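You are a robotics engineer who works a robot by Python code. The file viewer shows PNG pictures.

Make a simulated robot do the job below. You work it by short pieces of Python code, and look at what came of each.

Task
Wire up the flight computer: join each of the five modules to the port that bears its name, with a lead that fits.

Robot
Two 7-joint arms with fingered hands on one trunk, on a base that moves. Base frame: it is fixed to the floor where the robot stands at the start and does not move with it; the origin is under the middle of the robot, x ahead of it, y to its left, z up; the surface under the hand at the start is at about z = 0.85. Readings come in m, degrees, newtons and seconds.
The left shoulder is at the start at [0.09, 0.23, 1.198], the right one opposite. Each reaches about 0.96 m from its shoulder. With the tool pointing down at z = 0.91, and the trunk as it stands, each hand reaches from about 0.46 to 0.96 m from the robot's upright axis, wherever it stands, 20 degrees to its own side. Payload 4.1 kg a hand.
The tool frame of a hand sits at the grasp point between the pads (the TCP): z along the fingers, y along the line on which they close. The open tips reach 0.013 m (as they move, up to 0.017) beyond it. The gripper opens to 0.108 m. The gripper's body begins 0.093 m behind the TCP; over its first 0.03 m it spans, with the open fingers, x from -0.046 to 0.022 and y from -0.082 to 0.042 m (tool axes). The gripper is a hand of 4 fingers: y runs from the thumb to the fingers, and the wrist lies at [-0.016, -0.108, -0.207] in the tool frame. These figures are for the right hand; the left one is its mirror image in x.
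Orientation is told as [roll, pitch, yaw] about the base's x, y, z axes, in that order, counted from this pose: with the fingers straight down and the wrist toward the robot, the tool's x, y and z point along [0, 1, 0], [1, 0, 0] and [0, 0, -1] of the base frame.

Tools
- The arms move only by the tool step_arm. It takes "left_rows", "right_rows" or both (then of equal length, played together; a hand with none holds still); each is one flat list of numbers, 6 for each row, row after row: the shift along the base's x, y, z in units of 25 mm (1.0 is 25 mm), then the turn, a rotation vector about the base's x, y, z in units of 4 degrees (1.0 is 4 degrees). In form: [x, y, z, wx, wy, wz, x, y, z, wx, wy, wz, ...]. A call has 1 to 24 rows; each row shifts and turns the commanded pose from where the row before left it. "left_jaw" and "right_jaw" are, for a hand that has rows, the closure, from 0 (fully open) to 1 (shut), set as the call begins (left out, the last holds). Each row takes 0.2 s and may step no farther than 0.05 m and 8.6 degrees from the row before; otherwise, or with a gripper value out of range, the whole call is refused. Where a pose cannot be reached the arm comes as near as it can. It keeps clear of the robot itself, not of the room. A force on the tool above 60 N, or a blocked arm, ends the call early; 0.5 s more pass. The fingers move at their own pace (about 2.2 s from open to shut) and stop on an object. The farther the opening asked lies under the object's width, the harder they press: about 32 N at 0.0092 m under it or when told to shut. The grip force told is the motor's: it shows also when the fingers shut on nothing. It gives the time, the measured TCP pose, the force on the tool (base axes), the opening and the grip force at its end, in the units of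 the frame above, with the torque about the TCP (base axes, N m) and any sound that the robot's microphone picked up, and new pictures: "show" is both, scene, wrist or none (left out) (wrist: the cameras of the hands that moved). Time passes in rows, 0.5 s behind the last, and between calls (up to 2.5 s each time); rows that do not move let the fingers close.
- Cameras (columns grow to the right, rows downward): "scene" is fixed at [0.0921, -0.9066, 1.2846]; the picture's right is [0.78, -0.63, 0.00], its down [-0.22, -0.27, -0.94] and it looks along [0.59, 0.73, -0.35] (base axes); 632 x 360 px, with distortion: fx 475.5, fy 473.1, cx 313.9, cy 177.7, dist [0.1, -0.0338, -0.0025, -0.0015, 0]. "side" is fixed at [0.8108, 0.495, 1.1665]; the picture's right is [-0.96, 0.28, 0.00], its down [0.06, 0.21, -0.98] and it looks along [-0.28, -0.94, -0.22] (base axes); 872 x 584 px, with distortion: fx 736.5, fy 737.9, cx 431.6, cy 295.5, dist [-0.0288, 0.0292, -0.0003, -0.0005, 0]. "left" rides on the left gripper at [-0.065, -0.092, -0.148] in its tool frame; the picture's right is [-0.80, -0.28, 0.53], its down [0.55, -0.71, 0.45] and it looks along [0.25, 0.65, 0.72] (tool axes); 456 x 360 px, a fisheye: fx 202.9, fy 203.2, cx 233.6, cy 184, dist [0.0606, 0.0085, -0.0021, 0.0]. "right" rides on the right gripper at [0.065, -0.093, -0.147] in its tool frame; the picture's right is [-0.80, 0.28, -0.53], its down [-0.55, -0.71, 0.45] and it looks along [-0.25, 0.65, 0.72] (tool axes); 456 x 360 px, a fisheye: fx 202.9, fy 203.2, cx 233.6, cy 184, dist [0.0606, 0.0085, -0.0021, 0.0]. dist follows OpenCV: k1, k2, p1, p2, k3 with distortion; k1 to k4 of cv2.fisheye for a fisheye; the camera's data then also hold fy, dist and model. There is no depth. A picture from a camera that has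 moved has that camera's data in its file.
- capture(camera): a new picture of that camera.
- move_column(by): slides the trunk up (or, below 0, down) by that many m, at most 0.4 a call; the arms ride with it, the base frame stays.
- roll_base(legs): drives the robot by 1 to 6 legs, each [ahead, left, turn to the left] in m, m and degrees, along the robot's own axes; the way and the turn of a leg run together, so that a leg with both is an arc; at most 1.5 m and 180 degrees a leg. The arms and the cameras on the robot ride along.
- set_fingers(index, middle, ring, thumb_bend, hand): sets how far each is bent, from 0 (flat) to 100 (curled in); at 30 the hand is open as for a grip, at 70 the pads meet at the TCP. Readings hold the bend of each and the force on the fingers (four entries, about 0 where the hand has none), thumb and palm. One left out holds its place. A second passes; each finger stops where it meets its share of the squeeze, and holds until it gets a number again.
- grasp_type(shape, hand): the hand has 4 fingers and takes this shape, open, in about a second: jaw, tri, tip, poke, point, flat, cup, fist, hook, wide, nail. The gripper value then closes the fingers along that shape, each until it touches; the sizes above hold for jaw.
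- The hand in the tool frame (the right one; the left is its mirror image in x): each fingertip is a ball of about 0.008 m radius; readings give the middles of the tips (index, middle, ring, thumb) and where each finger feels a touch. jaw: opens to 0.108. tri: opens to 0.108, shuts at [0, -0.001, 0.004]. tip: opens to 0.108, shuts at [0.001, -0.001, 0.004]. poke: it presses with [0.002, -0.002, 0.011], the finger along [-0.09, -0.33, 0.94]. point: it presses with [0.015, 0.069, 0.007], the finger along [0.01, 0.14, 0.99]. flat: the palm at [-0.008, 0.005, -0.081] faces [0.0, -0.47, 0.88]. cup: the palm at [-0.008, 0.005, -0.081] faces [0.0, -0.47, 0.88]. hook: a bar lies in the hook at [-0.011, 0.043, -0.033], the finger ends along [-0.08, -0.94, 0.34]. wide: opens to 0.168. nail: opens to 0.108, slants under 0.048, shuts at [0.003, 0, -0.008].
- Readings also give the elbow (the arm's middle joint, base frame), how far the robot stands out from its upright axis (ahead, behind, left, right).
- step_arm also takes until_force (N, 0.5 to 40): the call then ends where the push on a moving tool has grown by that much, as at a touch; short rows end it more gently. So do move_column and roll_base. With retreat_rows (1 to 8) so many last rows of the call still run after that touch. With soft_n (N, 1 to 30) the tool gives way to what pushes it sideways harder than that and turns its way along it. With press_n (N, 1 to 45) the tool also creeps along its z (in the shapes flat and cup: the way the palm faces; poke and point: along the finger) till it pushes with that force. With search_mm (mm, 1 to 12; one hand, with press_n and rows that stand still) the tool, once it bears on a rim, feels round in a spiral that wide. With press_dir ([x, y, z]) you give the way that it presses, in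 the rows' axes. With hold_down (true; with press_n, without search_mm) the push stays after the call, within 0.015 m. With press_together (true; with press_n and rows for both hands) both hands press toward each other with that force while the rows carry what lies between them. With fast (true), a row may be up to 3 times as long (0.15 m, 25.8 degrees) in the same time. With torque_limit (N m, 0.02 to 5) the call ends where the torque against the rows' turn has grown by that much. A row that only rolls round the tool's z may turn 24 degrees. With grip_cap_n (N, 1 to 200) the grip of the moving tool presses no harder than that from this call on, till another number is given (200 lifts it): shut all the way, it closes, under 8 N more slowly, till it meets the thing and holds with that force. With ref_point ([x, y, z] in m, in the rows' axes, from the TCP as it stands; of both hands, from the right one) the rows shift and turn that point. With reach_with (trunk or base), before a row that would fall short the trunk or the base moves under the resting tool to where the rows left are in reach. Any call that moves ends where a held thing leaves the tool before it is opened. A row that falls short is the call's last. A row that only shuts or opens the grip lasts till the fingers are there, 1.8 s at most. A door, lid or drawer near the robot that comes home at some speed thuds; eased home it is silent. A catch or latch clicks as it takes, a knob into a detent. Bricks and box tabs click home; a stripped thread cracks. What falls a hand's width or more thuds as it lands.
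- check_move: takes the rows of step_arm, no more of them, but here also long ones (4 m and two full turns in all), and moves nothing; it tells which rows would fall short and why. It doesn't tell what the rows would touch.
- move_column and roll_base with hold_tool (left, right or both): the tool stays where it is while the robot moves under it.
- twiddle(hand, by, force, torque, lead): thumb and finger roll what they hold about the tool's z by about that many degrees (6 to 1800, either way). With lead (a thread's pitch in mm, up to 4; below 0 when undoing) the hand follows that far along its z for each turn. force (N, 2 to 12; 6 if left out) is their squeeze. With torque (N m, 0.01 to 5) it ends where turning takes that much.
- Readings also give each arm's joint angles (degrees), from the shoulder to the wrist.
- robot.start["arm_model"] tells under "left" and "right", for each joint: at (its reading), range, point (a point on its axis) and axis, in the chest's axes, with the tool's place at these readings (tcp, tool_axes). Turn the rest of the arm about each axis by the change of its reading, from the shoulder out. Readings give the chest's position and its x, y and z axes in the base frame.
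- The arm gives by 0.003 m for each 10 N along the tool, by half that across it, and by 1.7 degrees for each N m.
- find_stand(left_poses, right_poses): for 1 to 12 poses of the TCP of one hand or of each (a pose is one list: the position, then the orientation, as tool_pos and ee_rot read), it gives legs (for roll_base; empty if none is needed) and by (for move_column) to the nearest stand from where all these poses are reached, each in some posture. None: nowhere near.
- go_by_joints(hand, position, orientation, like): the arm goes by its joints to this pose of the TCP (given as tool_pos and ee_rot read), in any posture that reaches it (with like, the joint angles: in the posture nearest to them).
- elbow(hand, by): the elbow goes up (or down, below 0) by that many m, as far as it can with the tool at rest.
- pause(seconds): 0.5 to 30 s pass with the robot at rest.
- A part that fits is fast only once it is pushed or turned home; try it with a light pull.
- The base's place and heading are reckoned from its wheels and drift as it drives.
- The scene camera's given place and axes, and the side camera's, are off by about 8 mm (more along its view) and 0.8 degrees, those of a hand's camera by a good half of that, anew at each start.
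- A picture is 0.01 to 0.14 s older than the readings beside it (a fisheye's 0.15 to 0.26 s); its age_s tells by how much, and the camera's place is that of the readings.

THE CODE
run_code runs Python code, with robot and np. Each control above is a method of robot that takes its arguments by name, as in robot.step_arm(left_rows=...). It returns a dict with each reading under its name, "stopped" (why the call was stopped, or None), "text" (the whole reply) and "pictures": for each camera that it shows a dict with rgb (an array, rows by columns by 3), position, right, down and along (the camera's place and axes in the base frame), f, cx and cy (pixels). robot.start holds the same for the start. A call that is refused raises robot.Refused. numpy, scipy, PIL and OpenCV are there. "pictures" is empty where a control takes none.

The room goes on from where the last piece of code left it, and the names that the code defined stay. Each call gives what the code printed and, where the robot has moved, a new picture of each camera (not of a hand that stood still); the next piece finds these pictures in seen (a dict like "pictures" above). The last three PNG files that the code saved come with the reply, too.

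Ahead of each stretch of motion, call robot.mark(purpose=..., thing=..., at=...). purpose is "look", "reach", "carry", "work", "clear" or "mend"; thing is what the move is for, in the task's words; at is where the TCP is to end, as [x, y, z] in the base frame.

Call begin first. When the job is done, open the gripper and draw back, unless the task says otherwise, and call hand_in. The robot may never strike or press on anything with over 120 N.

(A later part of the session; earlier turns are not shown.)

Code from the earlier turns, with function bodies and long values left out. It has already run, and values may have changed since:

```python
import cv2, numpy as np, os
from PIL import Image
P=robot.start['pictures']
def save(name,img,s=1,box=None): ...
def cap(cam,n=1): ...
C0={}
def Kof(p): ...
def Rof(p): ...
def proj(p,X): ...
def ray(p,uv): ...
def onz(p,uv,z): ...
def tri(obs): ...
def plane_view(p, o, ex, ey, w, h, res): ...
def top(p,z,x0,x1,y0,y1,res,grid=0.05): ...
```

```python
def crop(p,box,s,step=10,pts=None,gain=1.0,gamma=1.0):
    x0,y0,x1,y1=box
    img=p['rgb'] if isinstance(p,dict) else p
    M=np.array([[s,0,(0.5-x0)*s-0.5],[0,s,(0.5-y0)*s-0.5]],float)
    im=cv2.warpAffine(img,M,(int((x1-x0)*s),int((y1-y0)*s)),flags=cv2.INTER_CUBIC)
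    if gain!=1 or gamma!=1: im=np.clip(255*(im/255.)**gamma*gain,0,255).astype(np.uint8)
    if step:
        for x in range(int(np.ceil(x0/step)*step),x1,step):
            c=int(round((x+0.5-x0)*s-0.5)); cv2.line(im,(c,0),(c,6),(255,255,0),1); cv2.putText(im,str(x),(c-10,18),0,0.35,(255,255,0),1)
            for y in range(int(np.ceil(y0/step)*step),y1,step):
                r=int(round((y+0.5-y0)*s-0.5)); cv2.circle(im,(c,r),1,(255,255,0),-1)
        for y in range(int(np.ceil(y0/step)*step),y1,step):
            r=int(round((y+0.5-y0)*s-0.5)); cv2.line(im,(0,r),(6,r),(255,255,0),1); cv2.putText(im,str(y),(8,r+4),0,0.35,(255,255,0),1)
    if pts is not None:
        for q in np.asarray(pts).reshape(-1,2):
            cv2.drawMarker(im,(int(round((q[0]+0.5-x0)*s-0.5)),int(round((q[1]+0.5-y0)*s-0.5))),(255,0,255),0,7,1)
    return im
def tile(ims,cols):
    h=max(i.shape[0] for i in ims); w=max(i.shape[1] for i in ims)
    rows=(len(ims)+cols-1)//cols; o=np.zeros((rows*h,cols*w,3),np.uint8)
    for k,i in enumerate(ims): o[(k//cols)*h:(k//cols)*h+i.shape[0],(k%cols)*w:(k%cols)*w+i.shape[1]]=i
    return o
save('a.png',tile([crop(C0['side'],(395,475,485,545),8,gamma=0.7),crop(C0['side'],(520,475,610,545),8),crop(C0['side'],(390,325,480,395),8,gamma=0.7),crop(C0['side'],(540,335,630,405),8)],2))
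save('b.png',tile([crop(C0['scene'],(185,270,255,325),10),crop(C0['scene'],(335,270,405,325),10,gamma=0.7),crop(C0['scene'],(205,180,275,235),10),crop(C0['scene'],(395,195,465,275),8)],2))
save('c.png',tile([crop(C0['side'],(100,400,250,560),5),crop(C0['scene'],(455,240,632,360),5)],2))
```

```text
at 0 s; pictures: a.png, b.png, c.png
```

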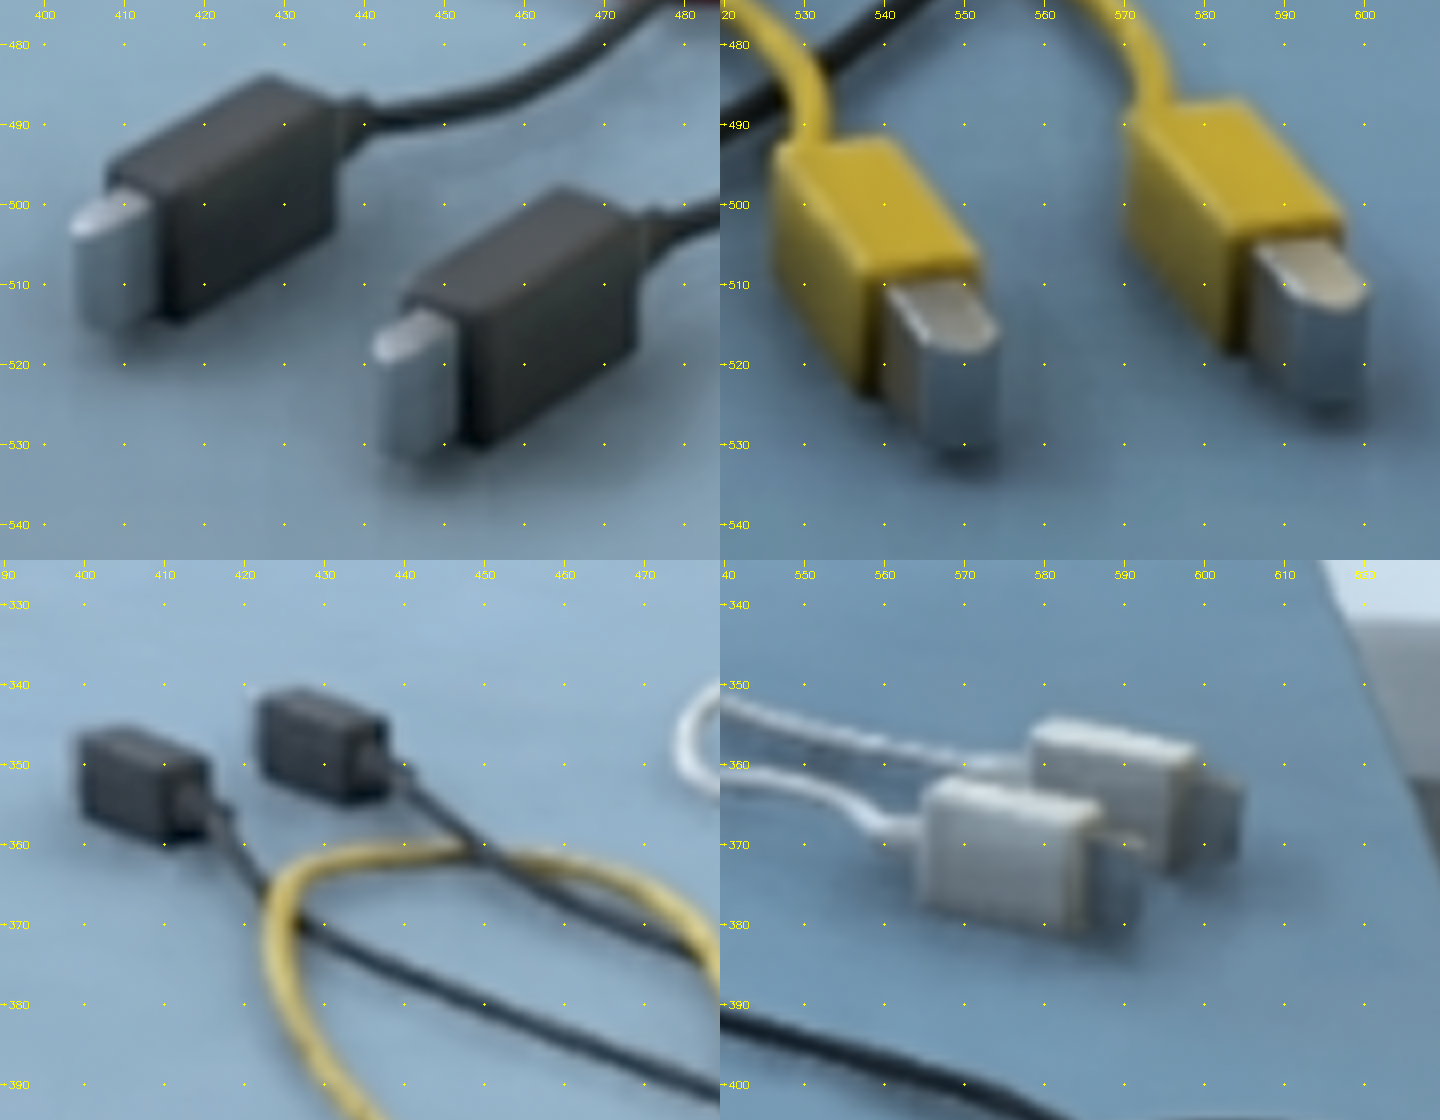

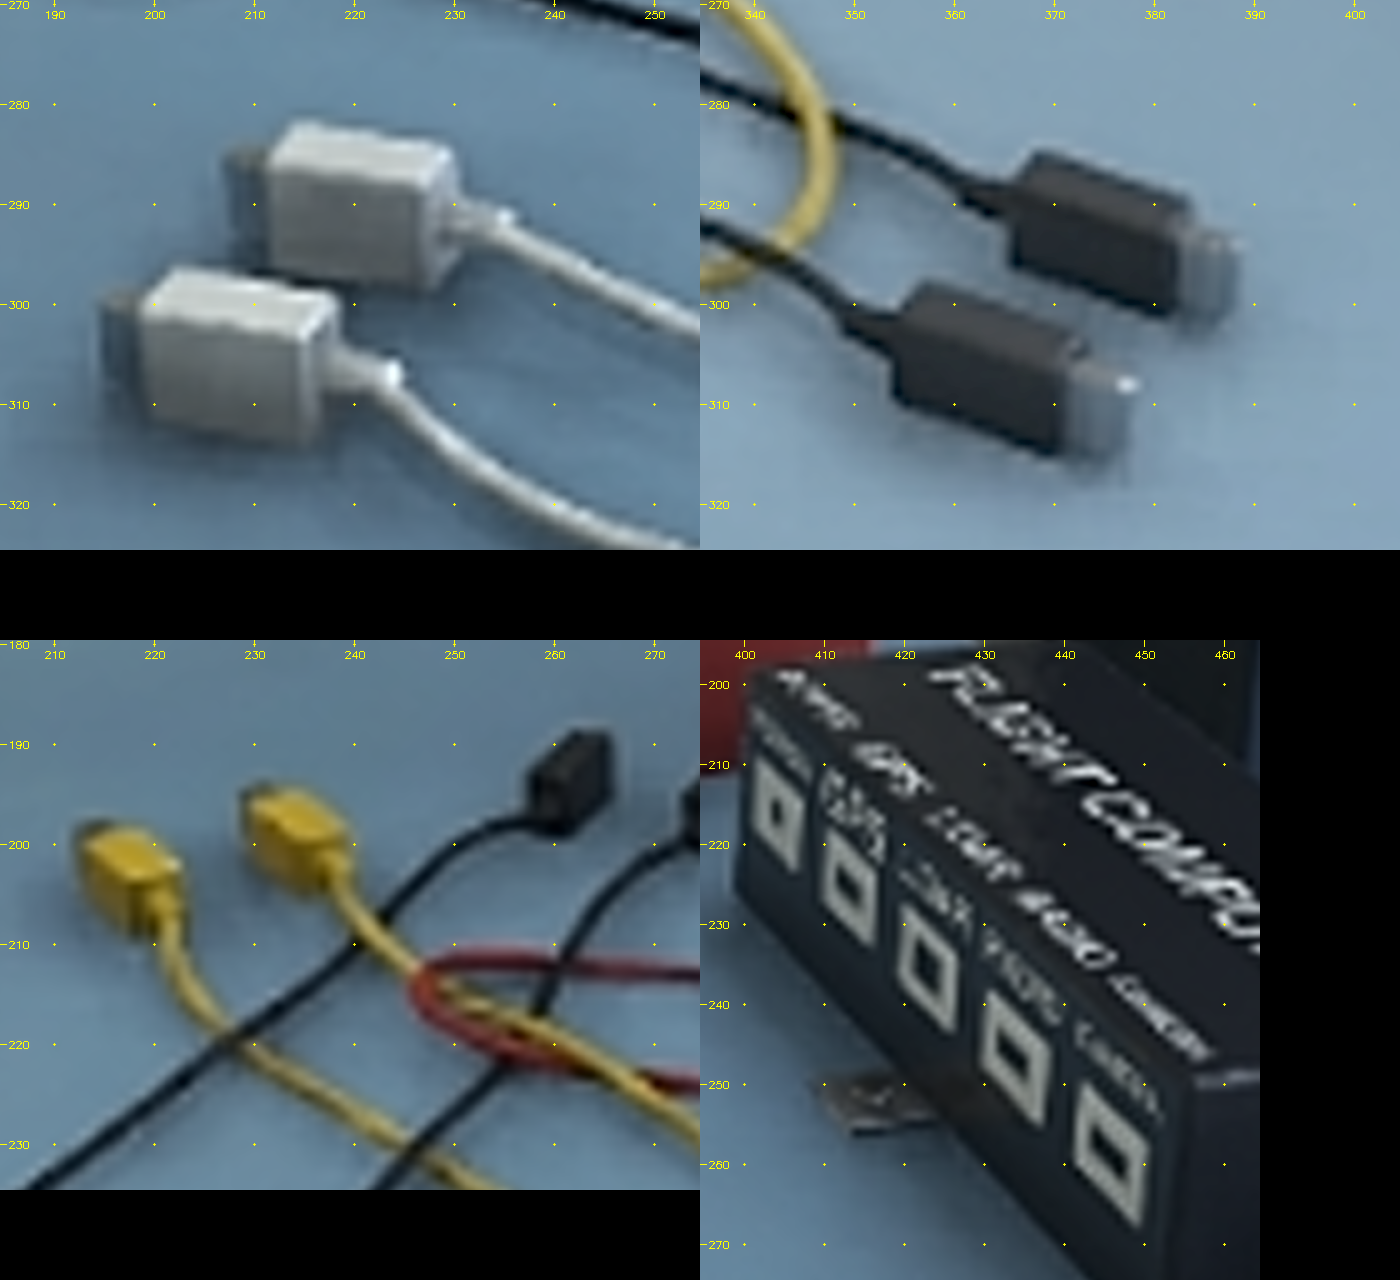

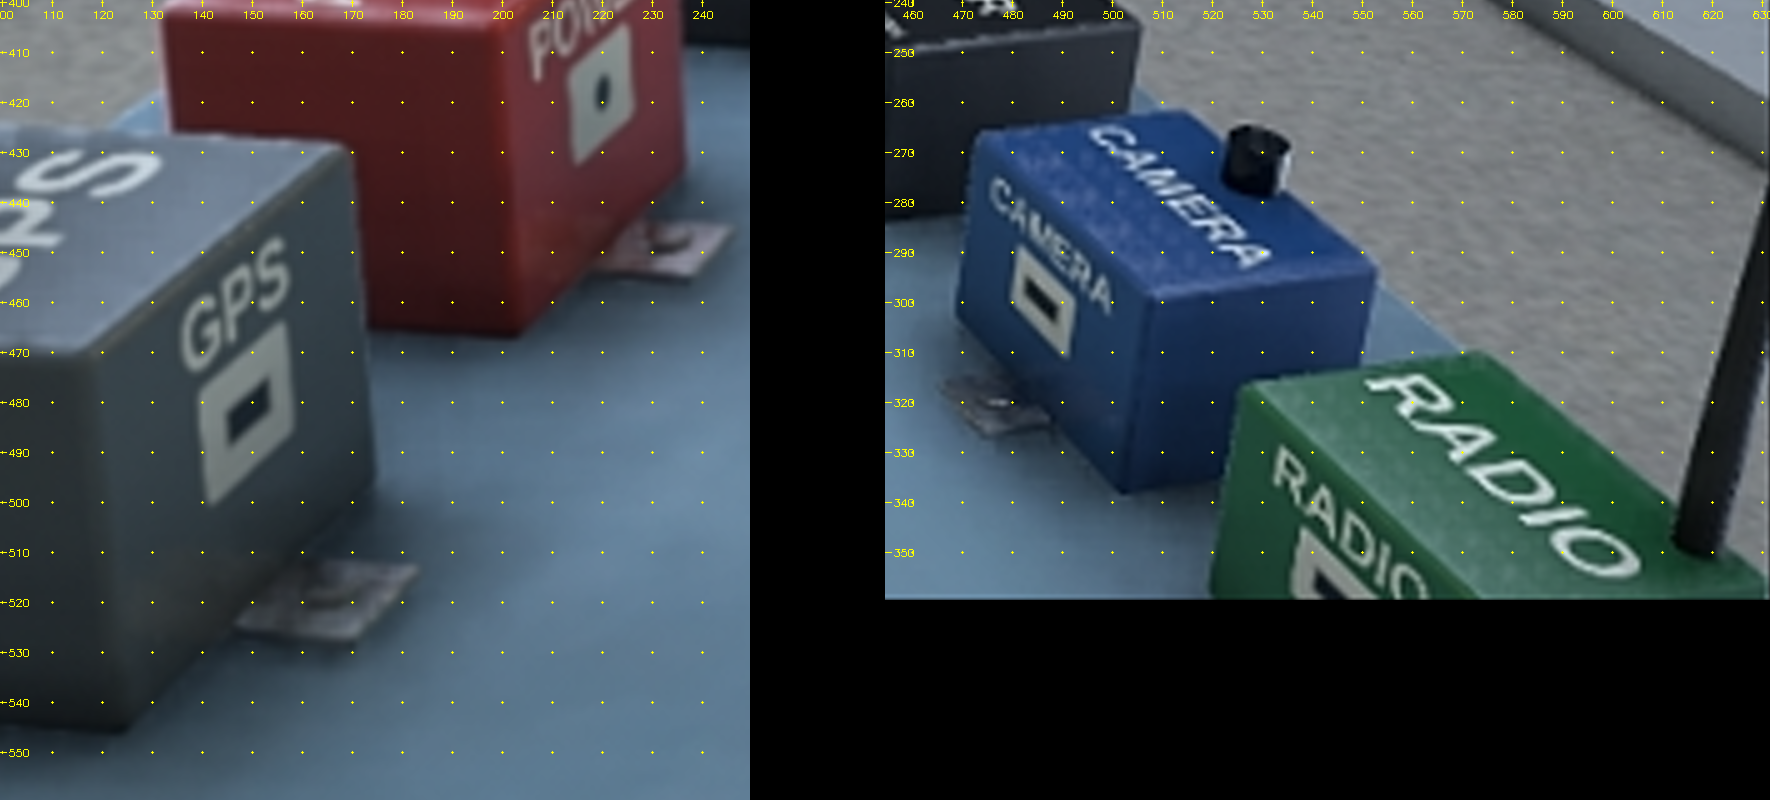

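```python
save('a.png',tile([crop(C0['side'],(465,435,575,495),12,gamma=0.8),crop(C0['side'],(490,385,600,435),12,gamma=0.8)],1))
save('b.png',tile([crop(C0['left'],(275,155,455,200),8),crop(C0['left'],(380,125,456,170),8),crop(C0['right'],(120,25,180,85),8,gamma=0.7),crop(C0['right'],(160,100,240,210),6,gamma=0.7)],2)[:,:2100])
save('c.png',tile([crop(C0['side'],(255,330,320,395),10),crop(C0['side'],(320,265,385,330),10),crop(C0['scene'],(345,150,410,215),10),crop(C0['right'],(265,235,330,290),10,gamma=0.7)],2))
```

```text
at 0 s; pictures: a.png, c.png
```

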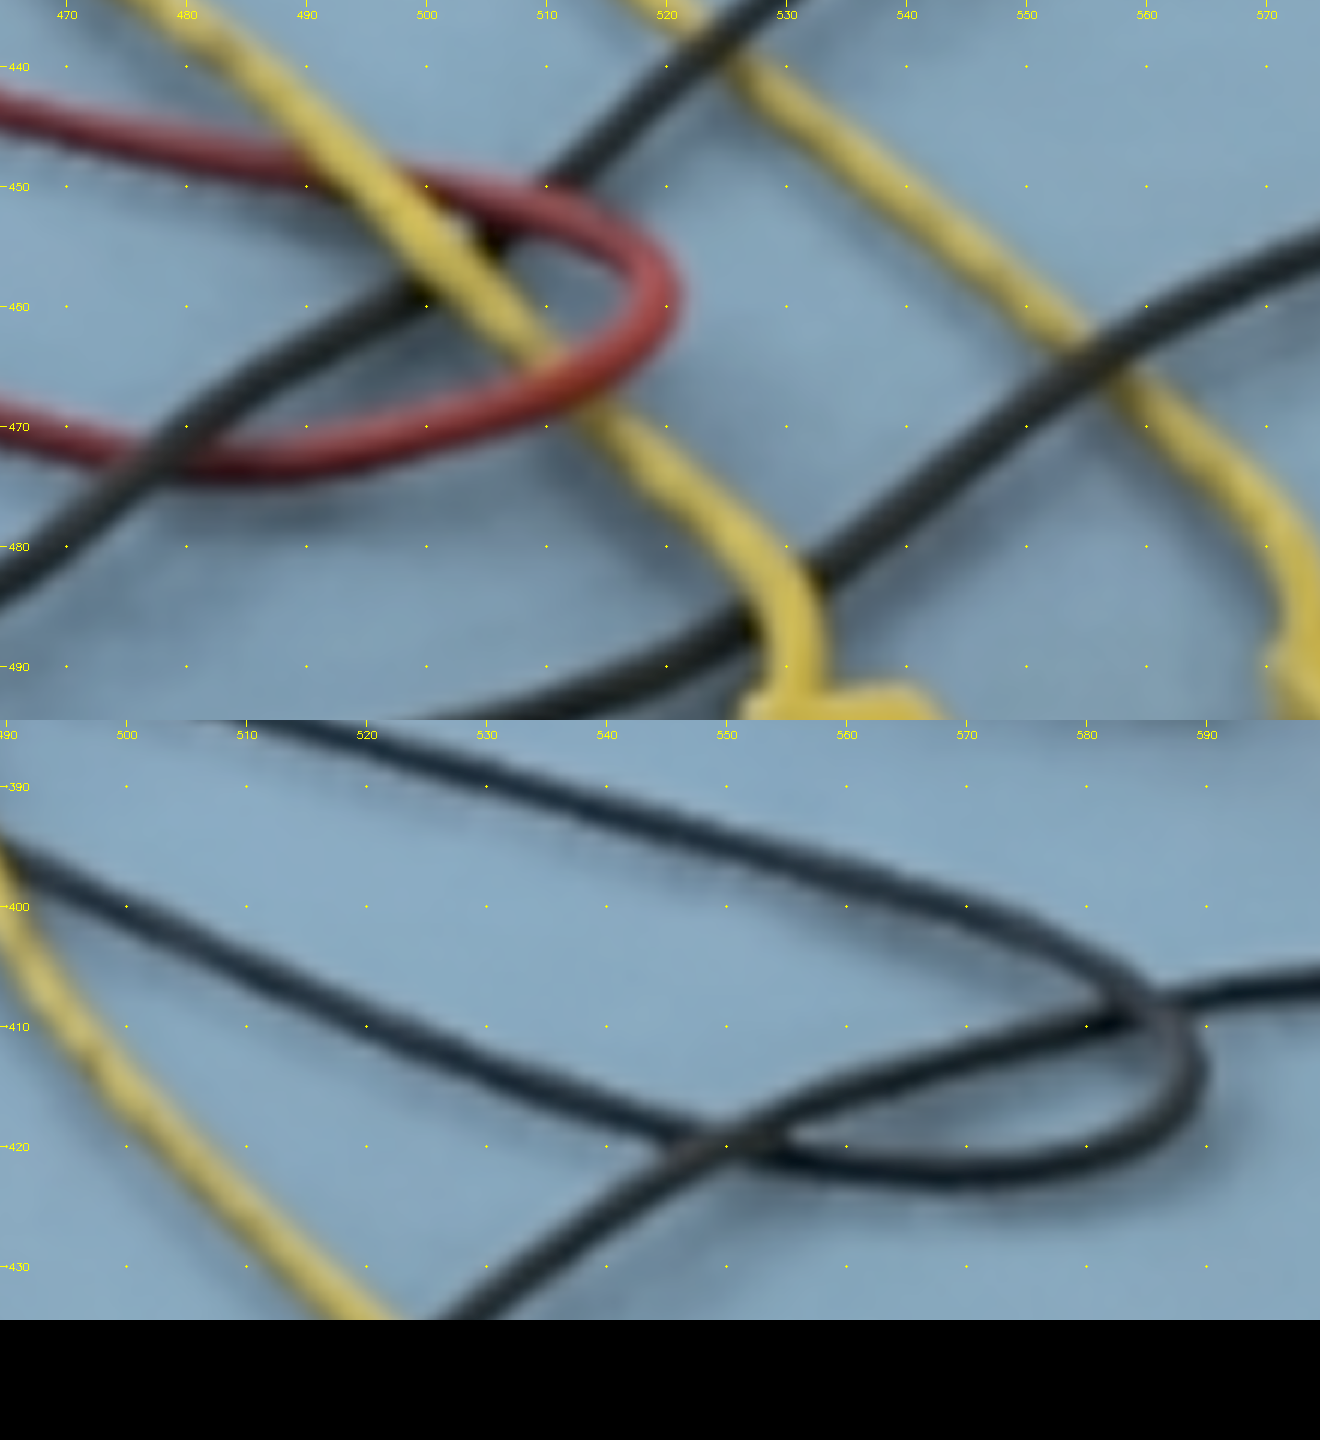

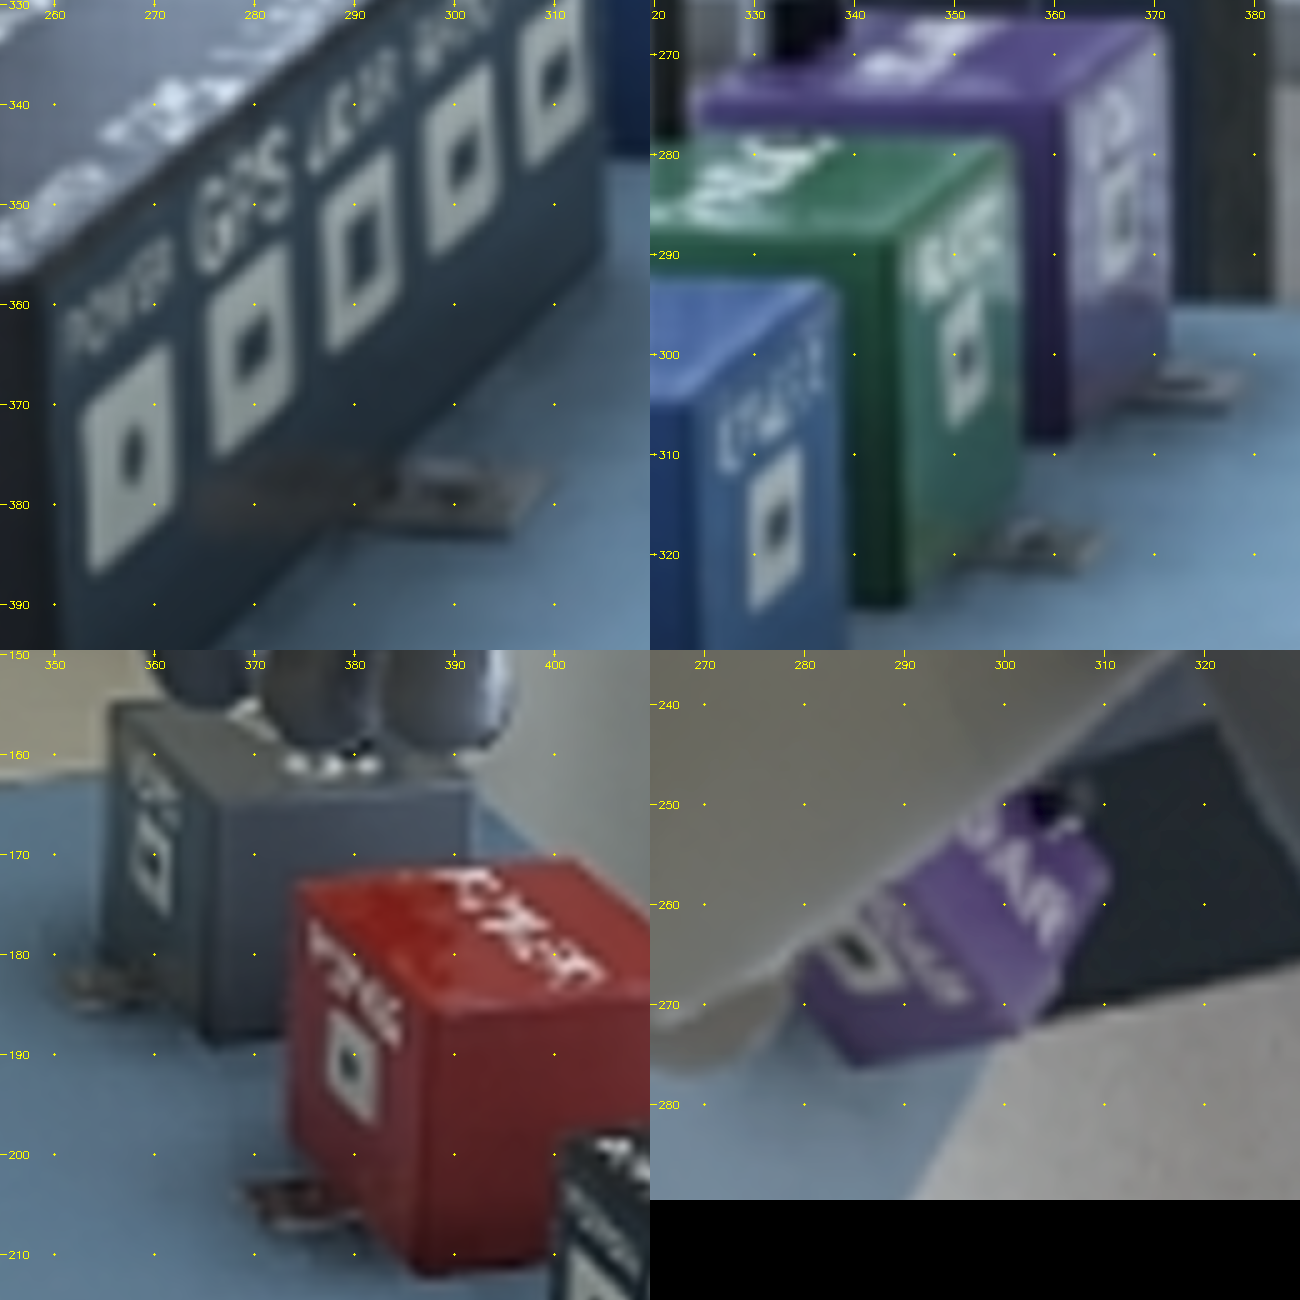

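```python
save('a.png',tile([crop(C0['left'],(270,135,375,200),7),crop(C0['left'],(375,115,456,180),7),crop(C0['left'],(295,250,365,350),7),crop(C0['left'],(375,195,435,250),9)],2))
save('b.png',tile([crop(C0['right'],(115,35,185,105),8,gamma=0.7),crop(C0['right'],(160,95,240,180),7,gamma=0.7),crop(C0['right'],(205,165,265,220),8,gamma=0.7),crop(C0['right'],(5,65,85,115),8,gamma=0.7)],2))
save('c.png',tile([crop(C0['right'],(95,100,140,140),12,gamma=0.7),crop(C0['right'],(145,182,190,222),12,gamma=0.7),crop(C0['right'],(40,210,85,250),12,gamma=0.7),crop(C0['side'],(345,395,415,440),8),crop(C0['scene'],(312,208,352,243),12),crop(C0['scene'],(250,180,290,210),12,gamma=0.7)],2))
```

```text
at 0 s; pictures: a.png, b.png, c.png
```

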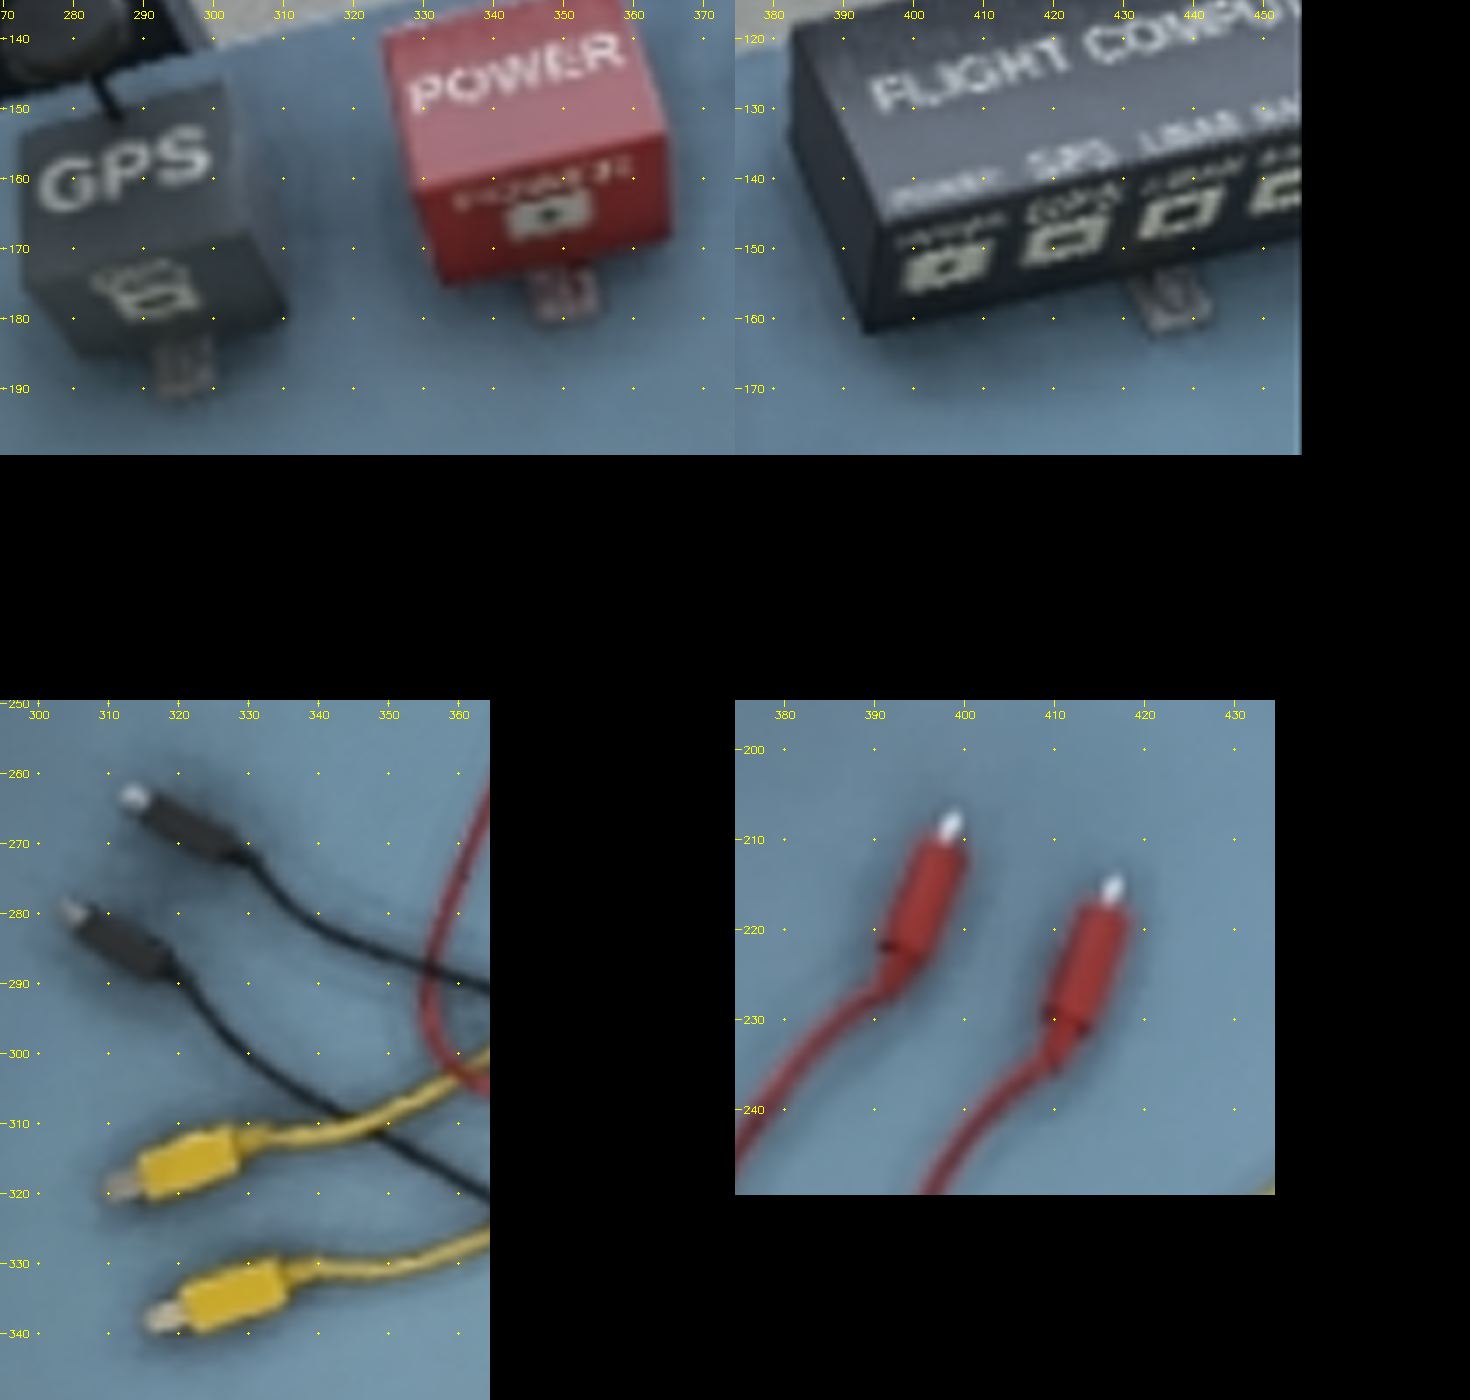

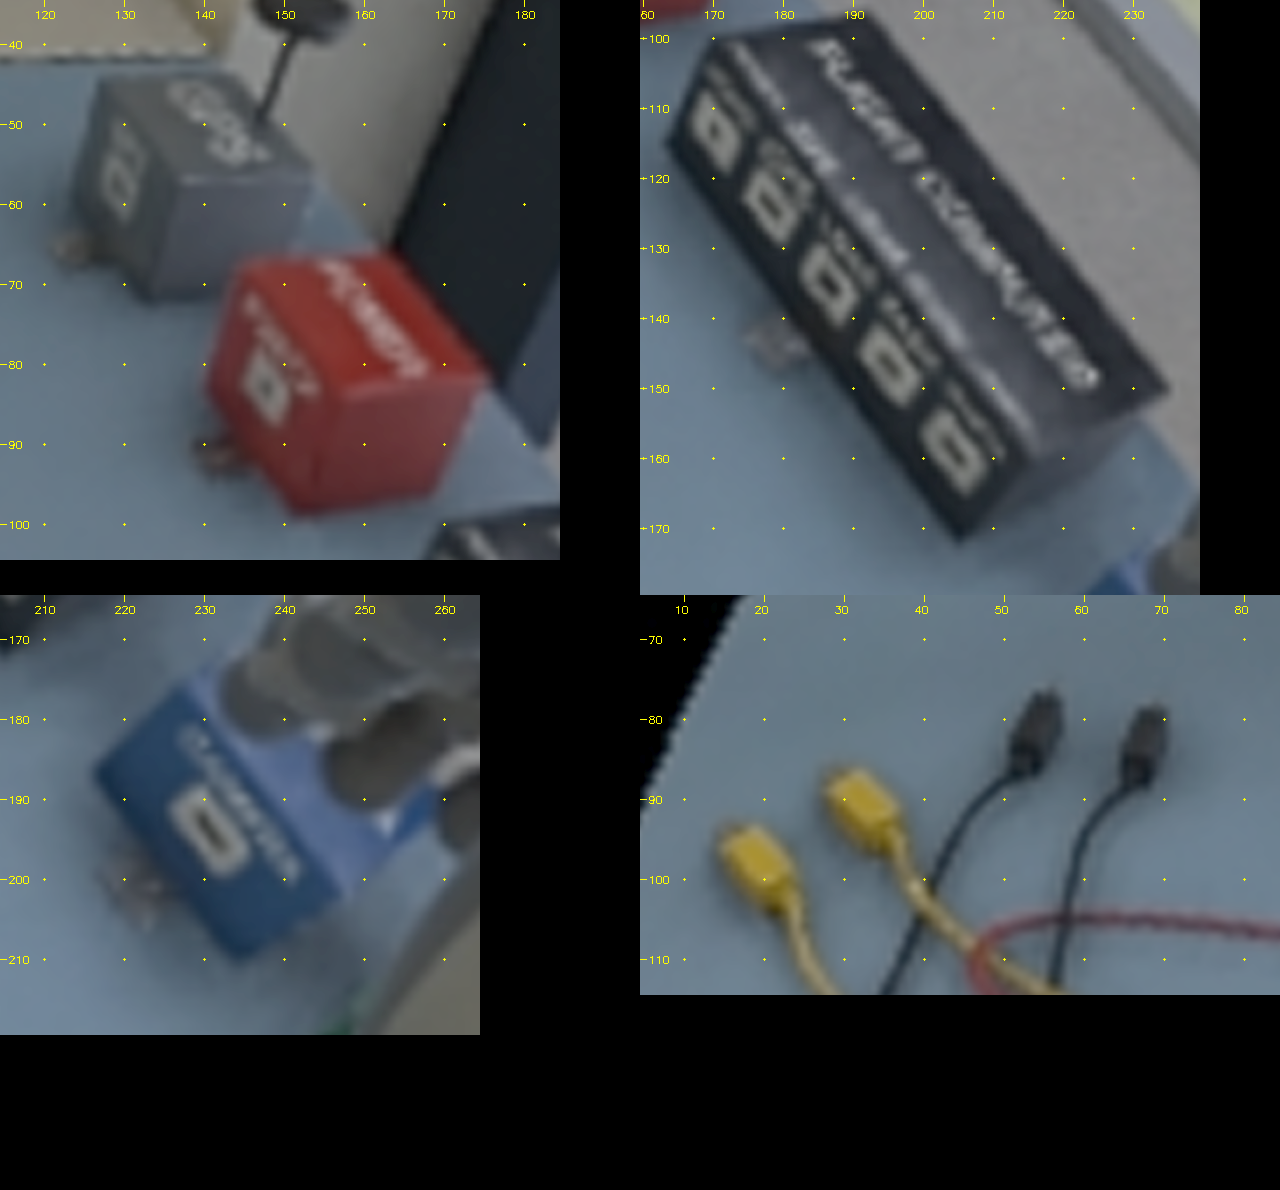

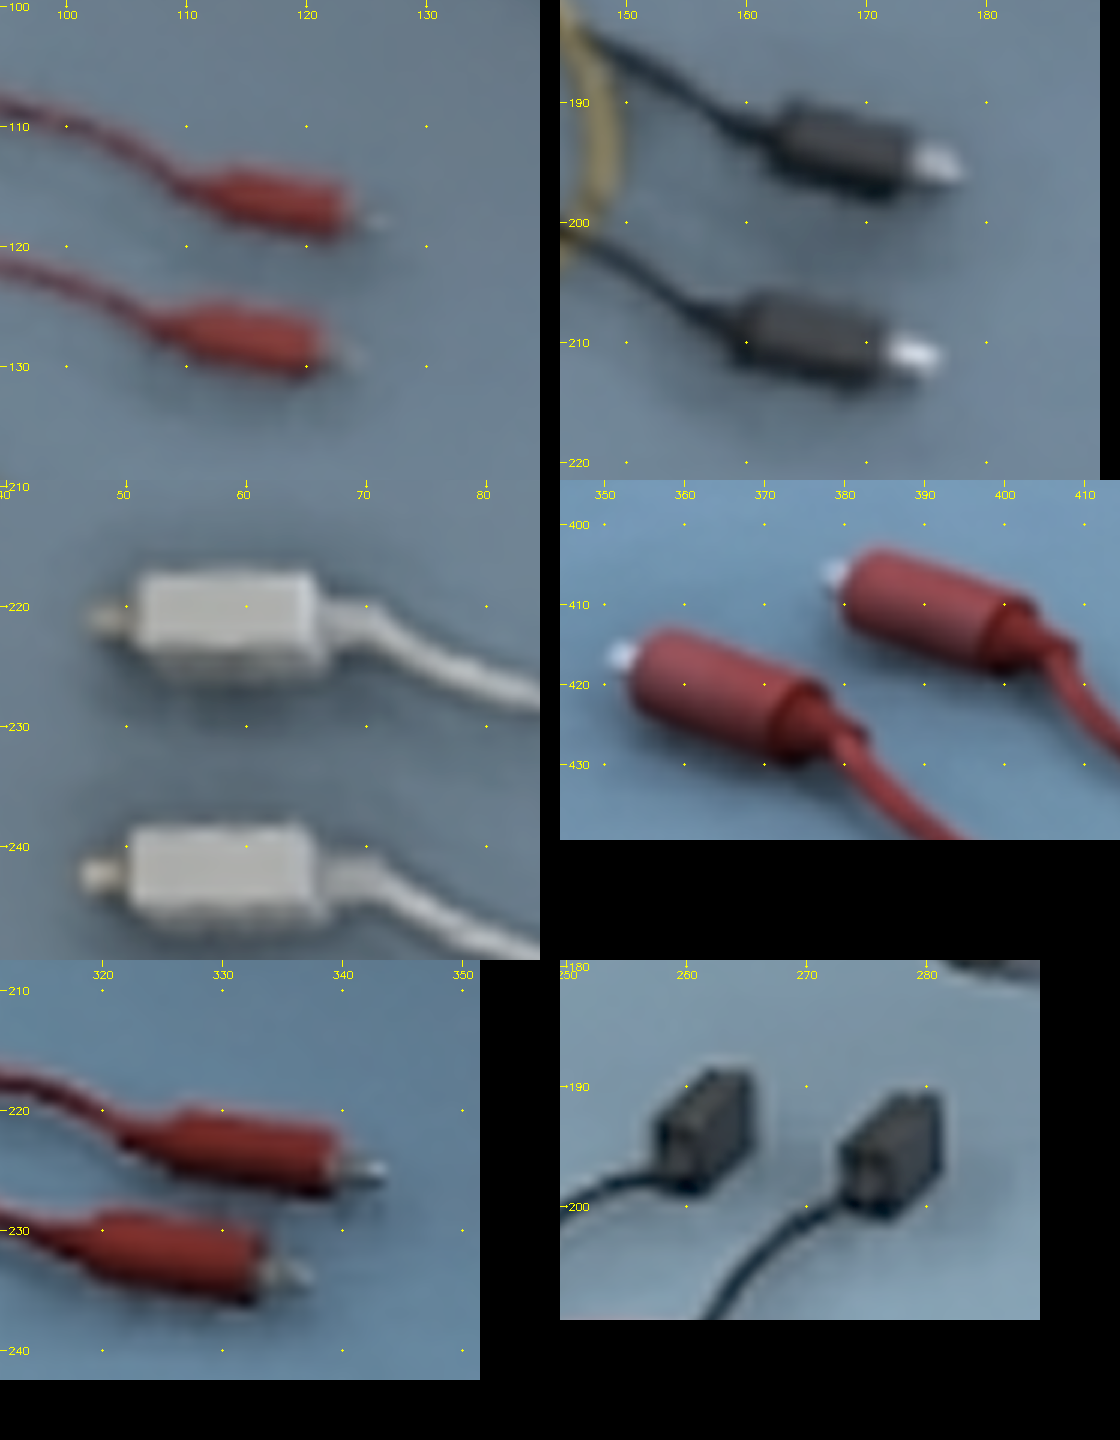

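```python
from scipy.optimize import least_squares
from scipy.spatial.transform import Rotation as Rot
np.set_printoptions(precision=4,suppress=True,linewidth=160)
PN=['mGPS','mPOW','fPOW','fGPS','fLID','fRAD','fCAM','mCAM','mRAD','mLID']
O0={'side':dict(mGPS=(149.3,482.6),mPOW=(220.1,417.7),fPOW=(268.0,375.3),fGPS=(279.8,364.6),fLID=(290.5,354.7),fRAD=(300.7,345.6),fCAM=(310.0,337.2),mCAM=(332.2,317.4),mRAD=(351.0,300.4),mLID=(366.4,286.8),
 A1=(422.2,499.3),A2=(459.8,514.3),Y1=(539.2,508.0),Y2=(584.0,503.2),R1=(365.7,421.5),R2=(392.2,411.0),B1=(407.5,352.9),B2=(430.0,347.6),W1=(576.0,371.2),W2=(588.7,364.3)),
'scene':dict(mGPS=(359.8,170.3),mPOW=(379.6,191.3),fPOW=(404.3,215.7),fGPS=(413.1,224.8),fLID=(423.0,234.8),fRAD=(433.9,246.2),fCAM=(445.8,258.4),mCAM=(486.0,299.6),
 A1=(277.2,195.9),A2=(261.7,193.9),Y1=(234.3,199.2),Y2=(217.5,203.6),R1=(332.5,223.6),R2=(326.3,232.3),B1=(374.5,293.2),B2=(363.3,306.7),W1=(221.1,290.2),W2=(208.5,305.2)),
'left':dict(mGPS=(291.7,177.3),mPOW=(348.0,165.3),fPOW=(404.5,152.6),fGPS=(421.6,148.7),fLID=(438.2,144.7),fRAD=(453.7,141.0),A1=(321.3,267.6),A2=(311.8,284.0),Y1=(321.3,315.6),Y2=(328.0,334.5),R1=(395.5,216.8),R2=(413.6,224.2)),
'right':dict(mGPS=(129.3,57.7),mPOW=(147.8,83.4),fPOW=(170.7,113.0),fGPS=(178.5,123.8),fLID=(186.6,135.0),fRAD=(195.2,146.8),fCAM=(204.2,159.0),mCAM=(230.7,193.8),mLID=(284.8,265.0),
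 A1=(67.6,83.3),A2=(54.0,81.7),Y1=(32.3,91.4),Y2=(19.2,98.4),R1=(117.8,116.7),R2=(115.4,128.3),B1=(168.0,194.1),B2=(165.7,210.1),W1=(58.8,221.4),W2=(58.2,242.8))}
def adj(p,d):
    q=dict(p); R=Rof(p); q['position']=p['position']+d[:3]@R
    R2=Rot.from_rotvec(d[3:6]).as_matrix()@R
    q['right'],q['down'],q['along']=R2; return q
cams=['side','scene','left','right']; PL=['A1','A2','Y1','Y2','R1','R2','B1','B2','W1','W2']
hh=dict(A=0.008,B=0.008,Y=0.008,R=0.006,W=0.010)
def unpack(x):
    D={c:x[6*i:6*i+6] for i,c in enumerate(cams)}; th,nn,zp,zt=x[24:28]
    n=np.array([np.cos(th),np.sin(th),0]); u=np.array([np.sin(th),-np.cos(th),0])
    X={k:n*nn+u*x[28+i]+[0,0,zp] for i,k in enumerate(PN)}
    for i,k in enumerate(PL): X[k]=x[38+3*i:41+3*i]
    return D,X
def res(x):
    D,X=unpack(x); r=[]
    for c in cams:
        q=adj(C0[c],D[c])
        for k,uv in O0[c].items(): r+=list((proj(q,X[k])-uv)/0.3)
        s=1 if c in('side','scene') else 0.55
        r+=list(D[c][:3]/(0.005*s))+list(D[c][3:]/(np.radians(0.5)*s))
    for k in PL: r.append((X[k][2]-x[27]-hh[k[0]])/0.001)
    return np.array(r)
x0=np.r_[np.zeros(24),np.radians(-24.5),0.84,0.886,0.85,[-0.268,-0.13,0.01,0.05,0.09,0.13,0.17,0.29,0.42,0.55],np.concatenate([onz(C0['right'],O0['right'][k],0.858) for k in PL])]
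s=least_squares(res,x0); D0,X0=unpack(s.x)
print(s.cost,np.degrees(s.x[24]),s.x[25:28],s.x[28:38],np.diff(s.x[28:38]))
for c in cams: print(c,D0[c][:3]*1000,np.degrees(D0[c][3:]))
for k in X0: print(k,X0[k])
for c in cams: print(c,np.round([proj(adj(C0[c],D0[c]),X0[k])-uv for k,uv in O0[c].items()],1).tolist())
cov=np.linalg.inv(s.jac.T@s.jac); print(np.sqrt(np.diag(cov))[24:38])
```

```text
33.230767685227235 -25.015781325102385 [0.8344 0.8849 0.8509] [-0.2742 -0.1339  0.0004  0.042   0.0837  0.1256  0.1675  0.2827  0.4023  0.5215] [0.1403 0.1343 0.0416 0.0417 0.0418 0.042  0.1152 0.1195 0.1192]
side [-5.3494  4.5384  5.6775] [-0.2571 -0.5682 -0.122 ]
scene [ 1.658  -1.0579 -4.5598] [ 0.1686  0.4387 -0.0308]
left [-0.5742  2.3392  0.2904] [ 0.1836 -0.0051  0.2708]
right [ 0.1836 -1.8403 -1.331 ] [-0.1756 -0.0559 -0.2006]
mGPS [ 0.8721 -0.1044  0.8849]
mPOW [ 0.8128 -0.2315  0.8849]
fPOW [ 0.756  -0.3533  0.8849]
fGPS [ 0.7384 -0.391   0.8849]
fLID [ 0.7207 -0.4287  0.8849]
fRAD [ 0.703  -0.4667  0.8849]
fCAM [ 0.6853 -0.5047  0.8849]
mCAM [ 0.6366 -0.6091  0.8849]
mRAD [ 0.586  -0.7174  0.8849]
mLID [ 0.5356 -0.8254  0.8849]
A1 [ 0.6538 -0.0597  0.8588]
A2 [ 0.6317 -0.0266  0.8587]
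Y1 [ 0.5653 -0.0168  0.8588]
Y2 [ 0.5253 -0.0136  0.8585]
R1 [ 0.6617 -0.2482  0.8569]
R2 [ 0.6267 -0.2699  0.8568]
B1 [ 0.5526 -0.4758  0.8587]
B2 [ 0.5149 -0.4902  0.8591]
W1 [ 0.369  -0.3241  0.8615]
W2 [ 0.3371 -0.3473  0.8611]
side [[-0.2, -0.4], [0.3, 0.3], [-0.3, 0.0], [-0.1, -0.0], [0.1, 0.0], [-0.0, 0.1], [-0.0, 0.1], [-0.1, -0.1], [-0.0, -0.0], [0.2, -0.5], [-0.0, 0.0], [-0.2, 0.1], [0.0, -0.1], [0.2, -0.1], [0.3, 0.1], [0.2, 0.1], [0.1, 0.1], [0.1, 0.2], [-0.5, 0.1], [0.0, -0.1]]
scene [[-0.1, -0.0], [0.1, -0.4], [-0.1, 0.3], [0.1, 0.4], [-0.0, 0.4], [-0.1, 0.0], [-0.1, 0.0], [-0.1, -0.2], [0.1, -0.2], [-0.2, -0.2], [-0.1, 0.2], [0.1, -0.0], [0.3, -0.1], [0.1, -0.0], [0.2, -0.3], [0.2, -0.3], [-0.4, -0.0], [0.0, 0.2]]
left [[-0.1, 0.3], [0.2, -0.2], [0.1, -0.2], [-0.1, -0.2], [-0.2, 0.1], [0.1, 0.1], [0.1, 0.2], [0.3, 0.4], [-0.1, -0.1], [-0.3, -0.3], [-0.1, -0.0], [0.0, 0.0]]
right [[0.0, -0.1], [0.2, -0.3], [-0.4, 0.3], [-0.4, 0.1], [-0.1, 0.0], [0.0, -0.0], [0.2, -0.0], [0.1, 0.2], [0.1, -0.4], [-0.1, 0.0], [-0.0, -0.2], [0.1, -0.1], [0.1, 0.3], [0.2, -0.2], [0.4, -0.3], [-0.1, 0.3], [-0.1, 0.3], [-0.1, 0.1], [-0.1, -0.2]]
[0.0025 0.0024 0.0025 0.0025 0.0028 0.0025 0.0024 0.0024 0.0024 0.0024 0.0025 0.0026 0.0034 0.0033]
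at 0 s; pictures: none, as the robot has not moved
```

```python
TH=s.x[24]; N=np.array([np.cos(TH),np.sin(TH),0]); U=np.array([np.sin(TH),-np.cos(TH),0]); Z=np.array([0,0,1.])
CA={c:adj(C0[c],D0[c]) for c in cams}
def face(p,k,w=0.04,h=0.03,res=0.0002):
    im=plane_view(p,X0[k]-U*w/2+Z*h/2,U,-Z,w,h,res).copy()
    for a in np.arange(-0.015,0.016,0.005):
        cv2.line(im,(int((a+w/2)/res),0),(int((a+w/2)/res),5),(255,255,0)); cv2.line(im,(0,int((a+h/2)/res)),(5,int((a+h/2)/res)),(255,255,0))
    cv2.putText(im,k,(8,20),0,0.5,(255,255,0)); return im
save('a.png',tile([face(CA['side'],k) for k in PN]+[face(CA['scene'],k) for k in PN]+[face(CA['right'],k) for k in PN],5),1.3)
ims=[]
for k,yaw,c in [('A1',33,'side'),('B2',-72,'scene'),('W2',125,'scene'),('Y1',88,'left'),('A1',33,'left'),('B2',-72,'right'),('W2',125,'right'),('R1',-58,'left')]:
    a=np.array([np.cos(np.radians(yaw)),np.sin(np.radians(yaw)),0]); b=np.cross(Z,a)
    if c in('side','scene'): im=plane_view(CA[c],X0[k]-a*0.035+Z*0.02,a,-Z,0.07,0.04,0.0002).copy()
    else: im=plane_view(CA[c],X0[k]-a*0.035+b*0.02,a,-b,0.07,0.04,0.0002).copy()
    for i in range(0,350,25):
        for j in range(0,200,25): cv2.circle(im,(i,j),1,(255,255,0),-1)
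    cv2.putText(im,k+' '+c,(8,20),0,0.5,(255,255,0)); ims.append(im)
save('b.png',tile(ims,2),1.7)
save('c.png',crop(C0['side'],(270,0,560,200),4,step=20))
```

```text
at 0 s; pictures: a.png, b.png, c.png
```

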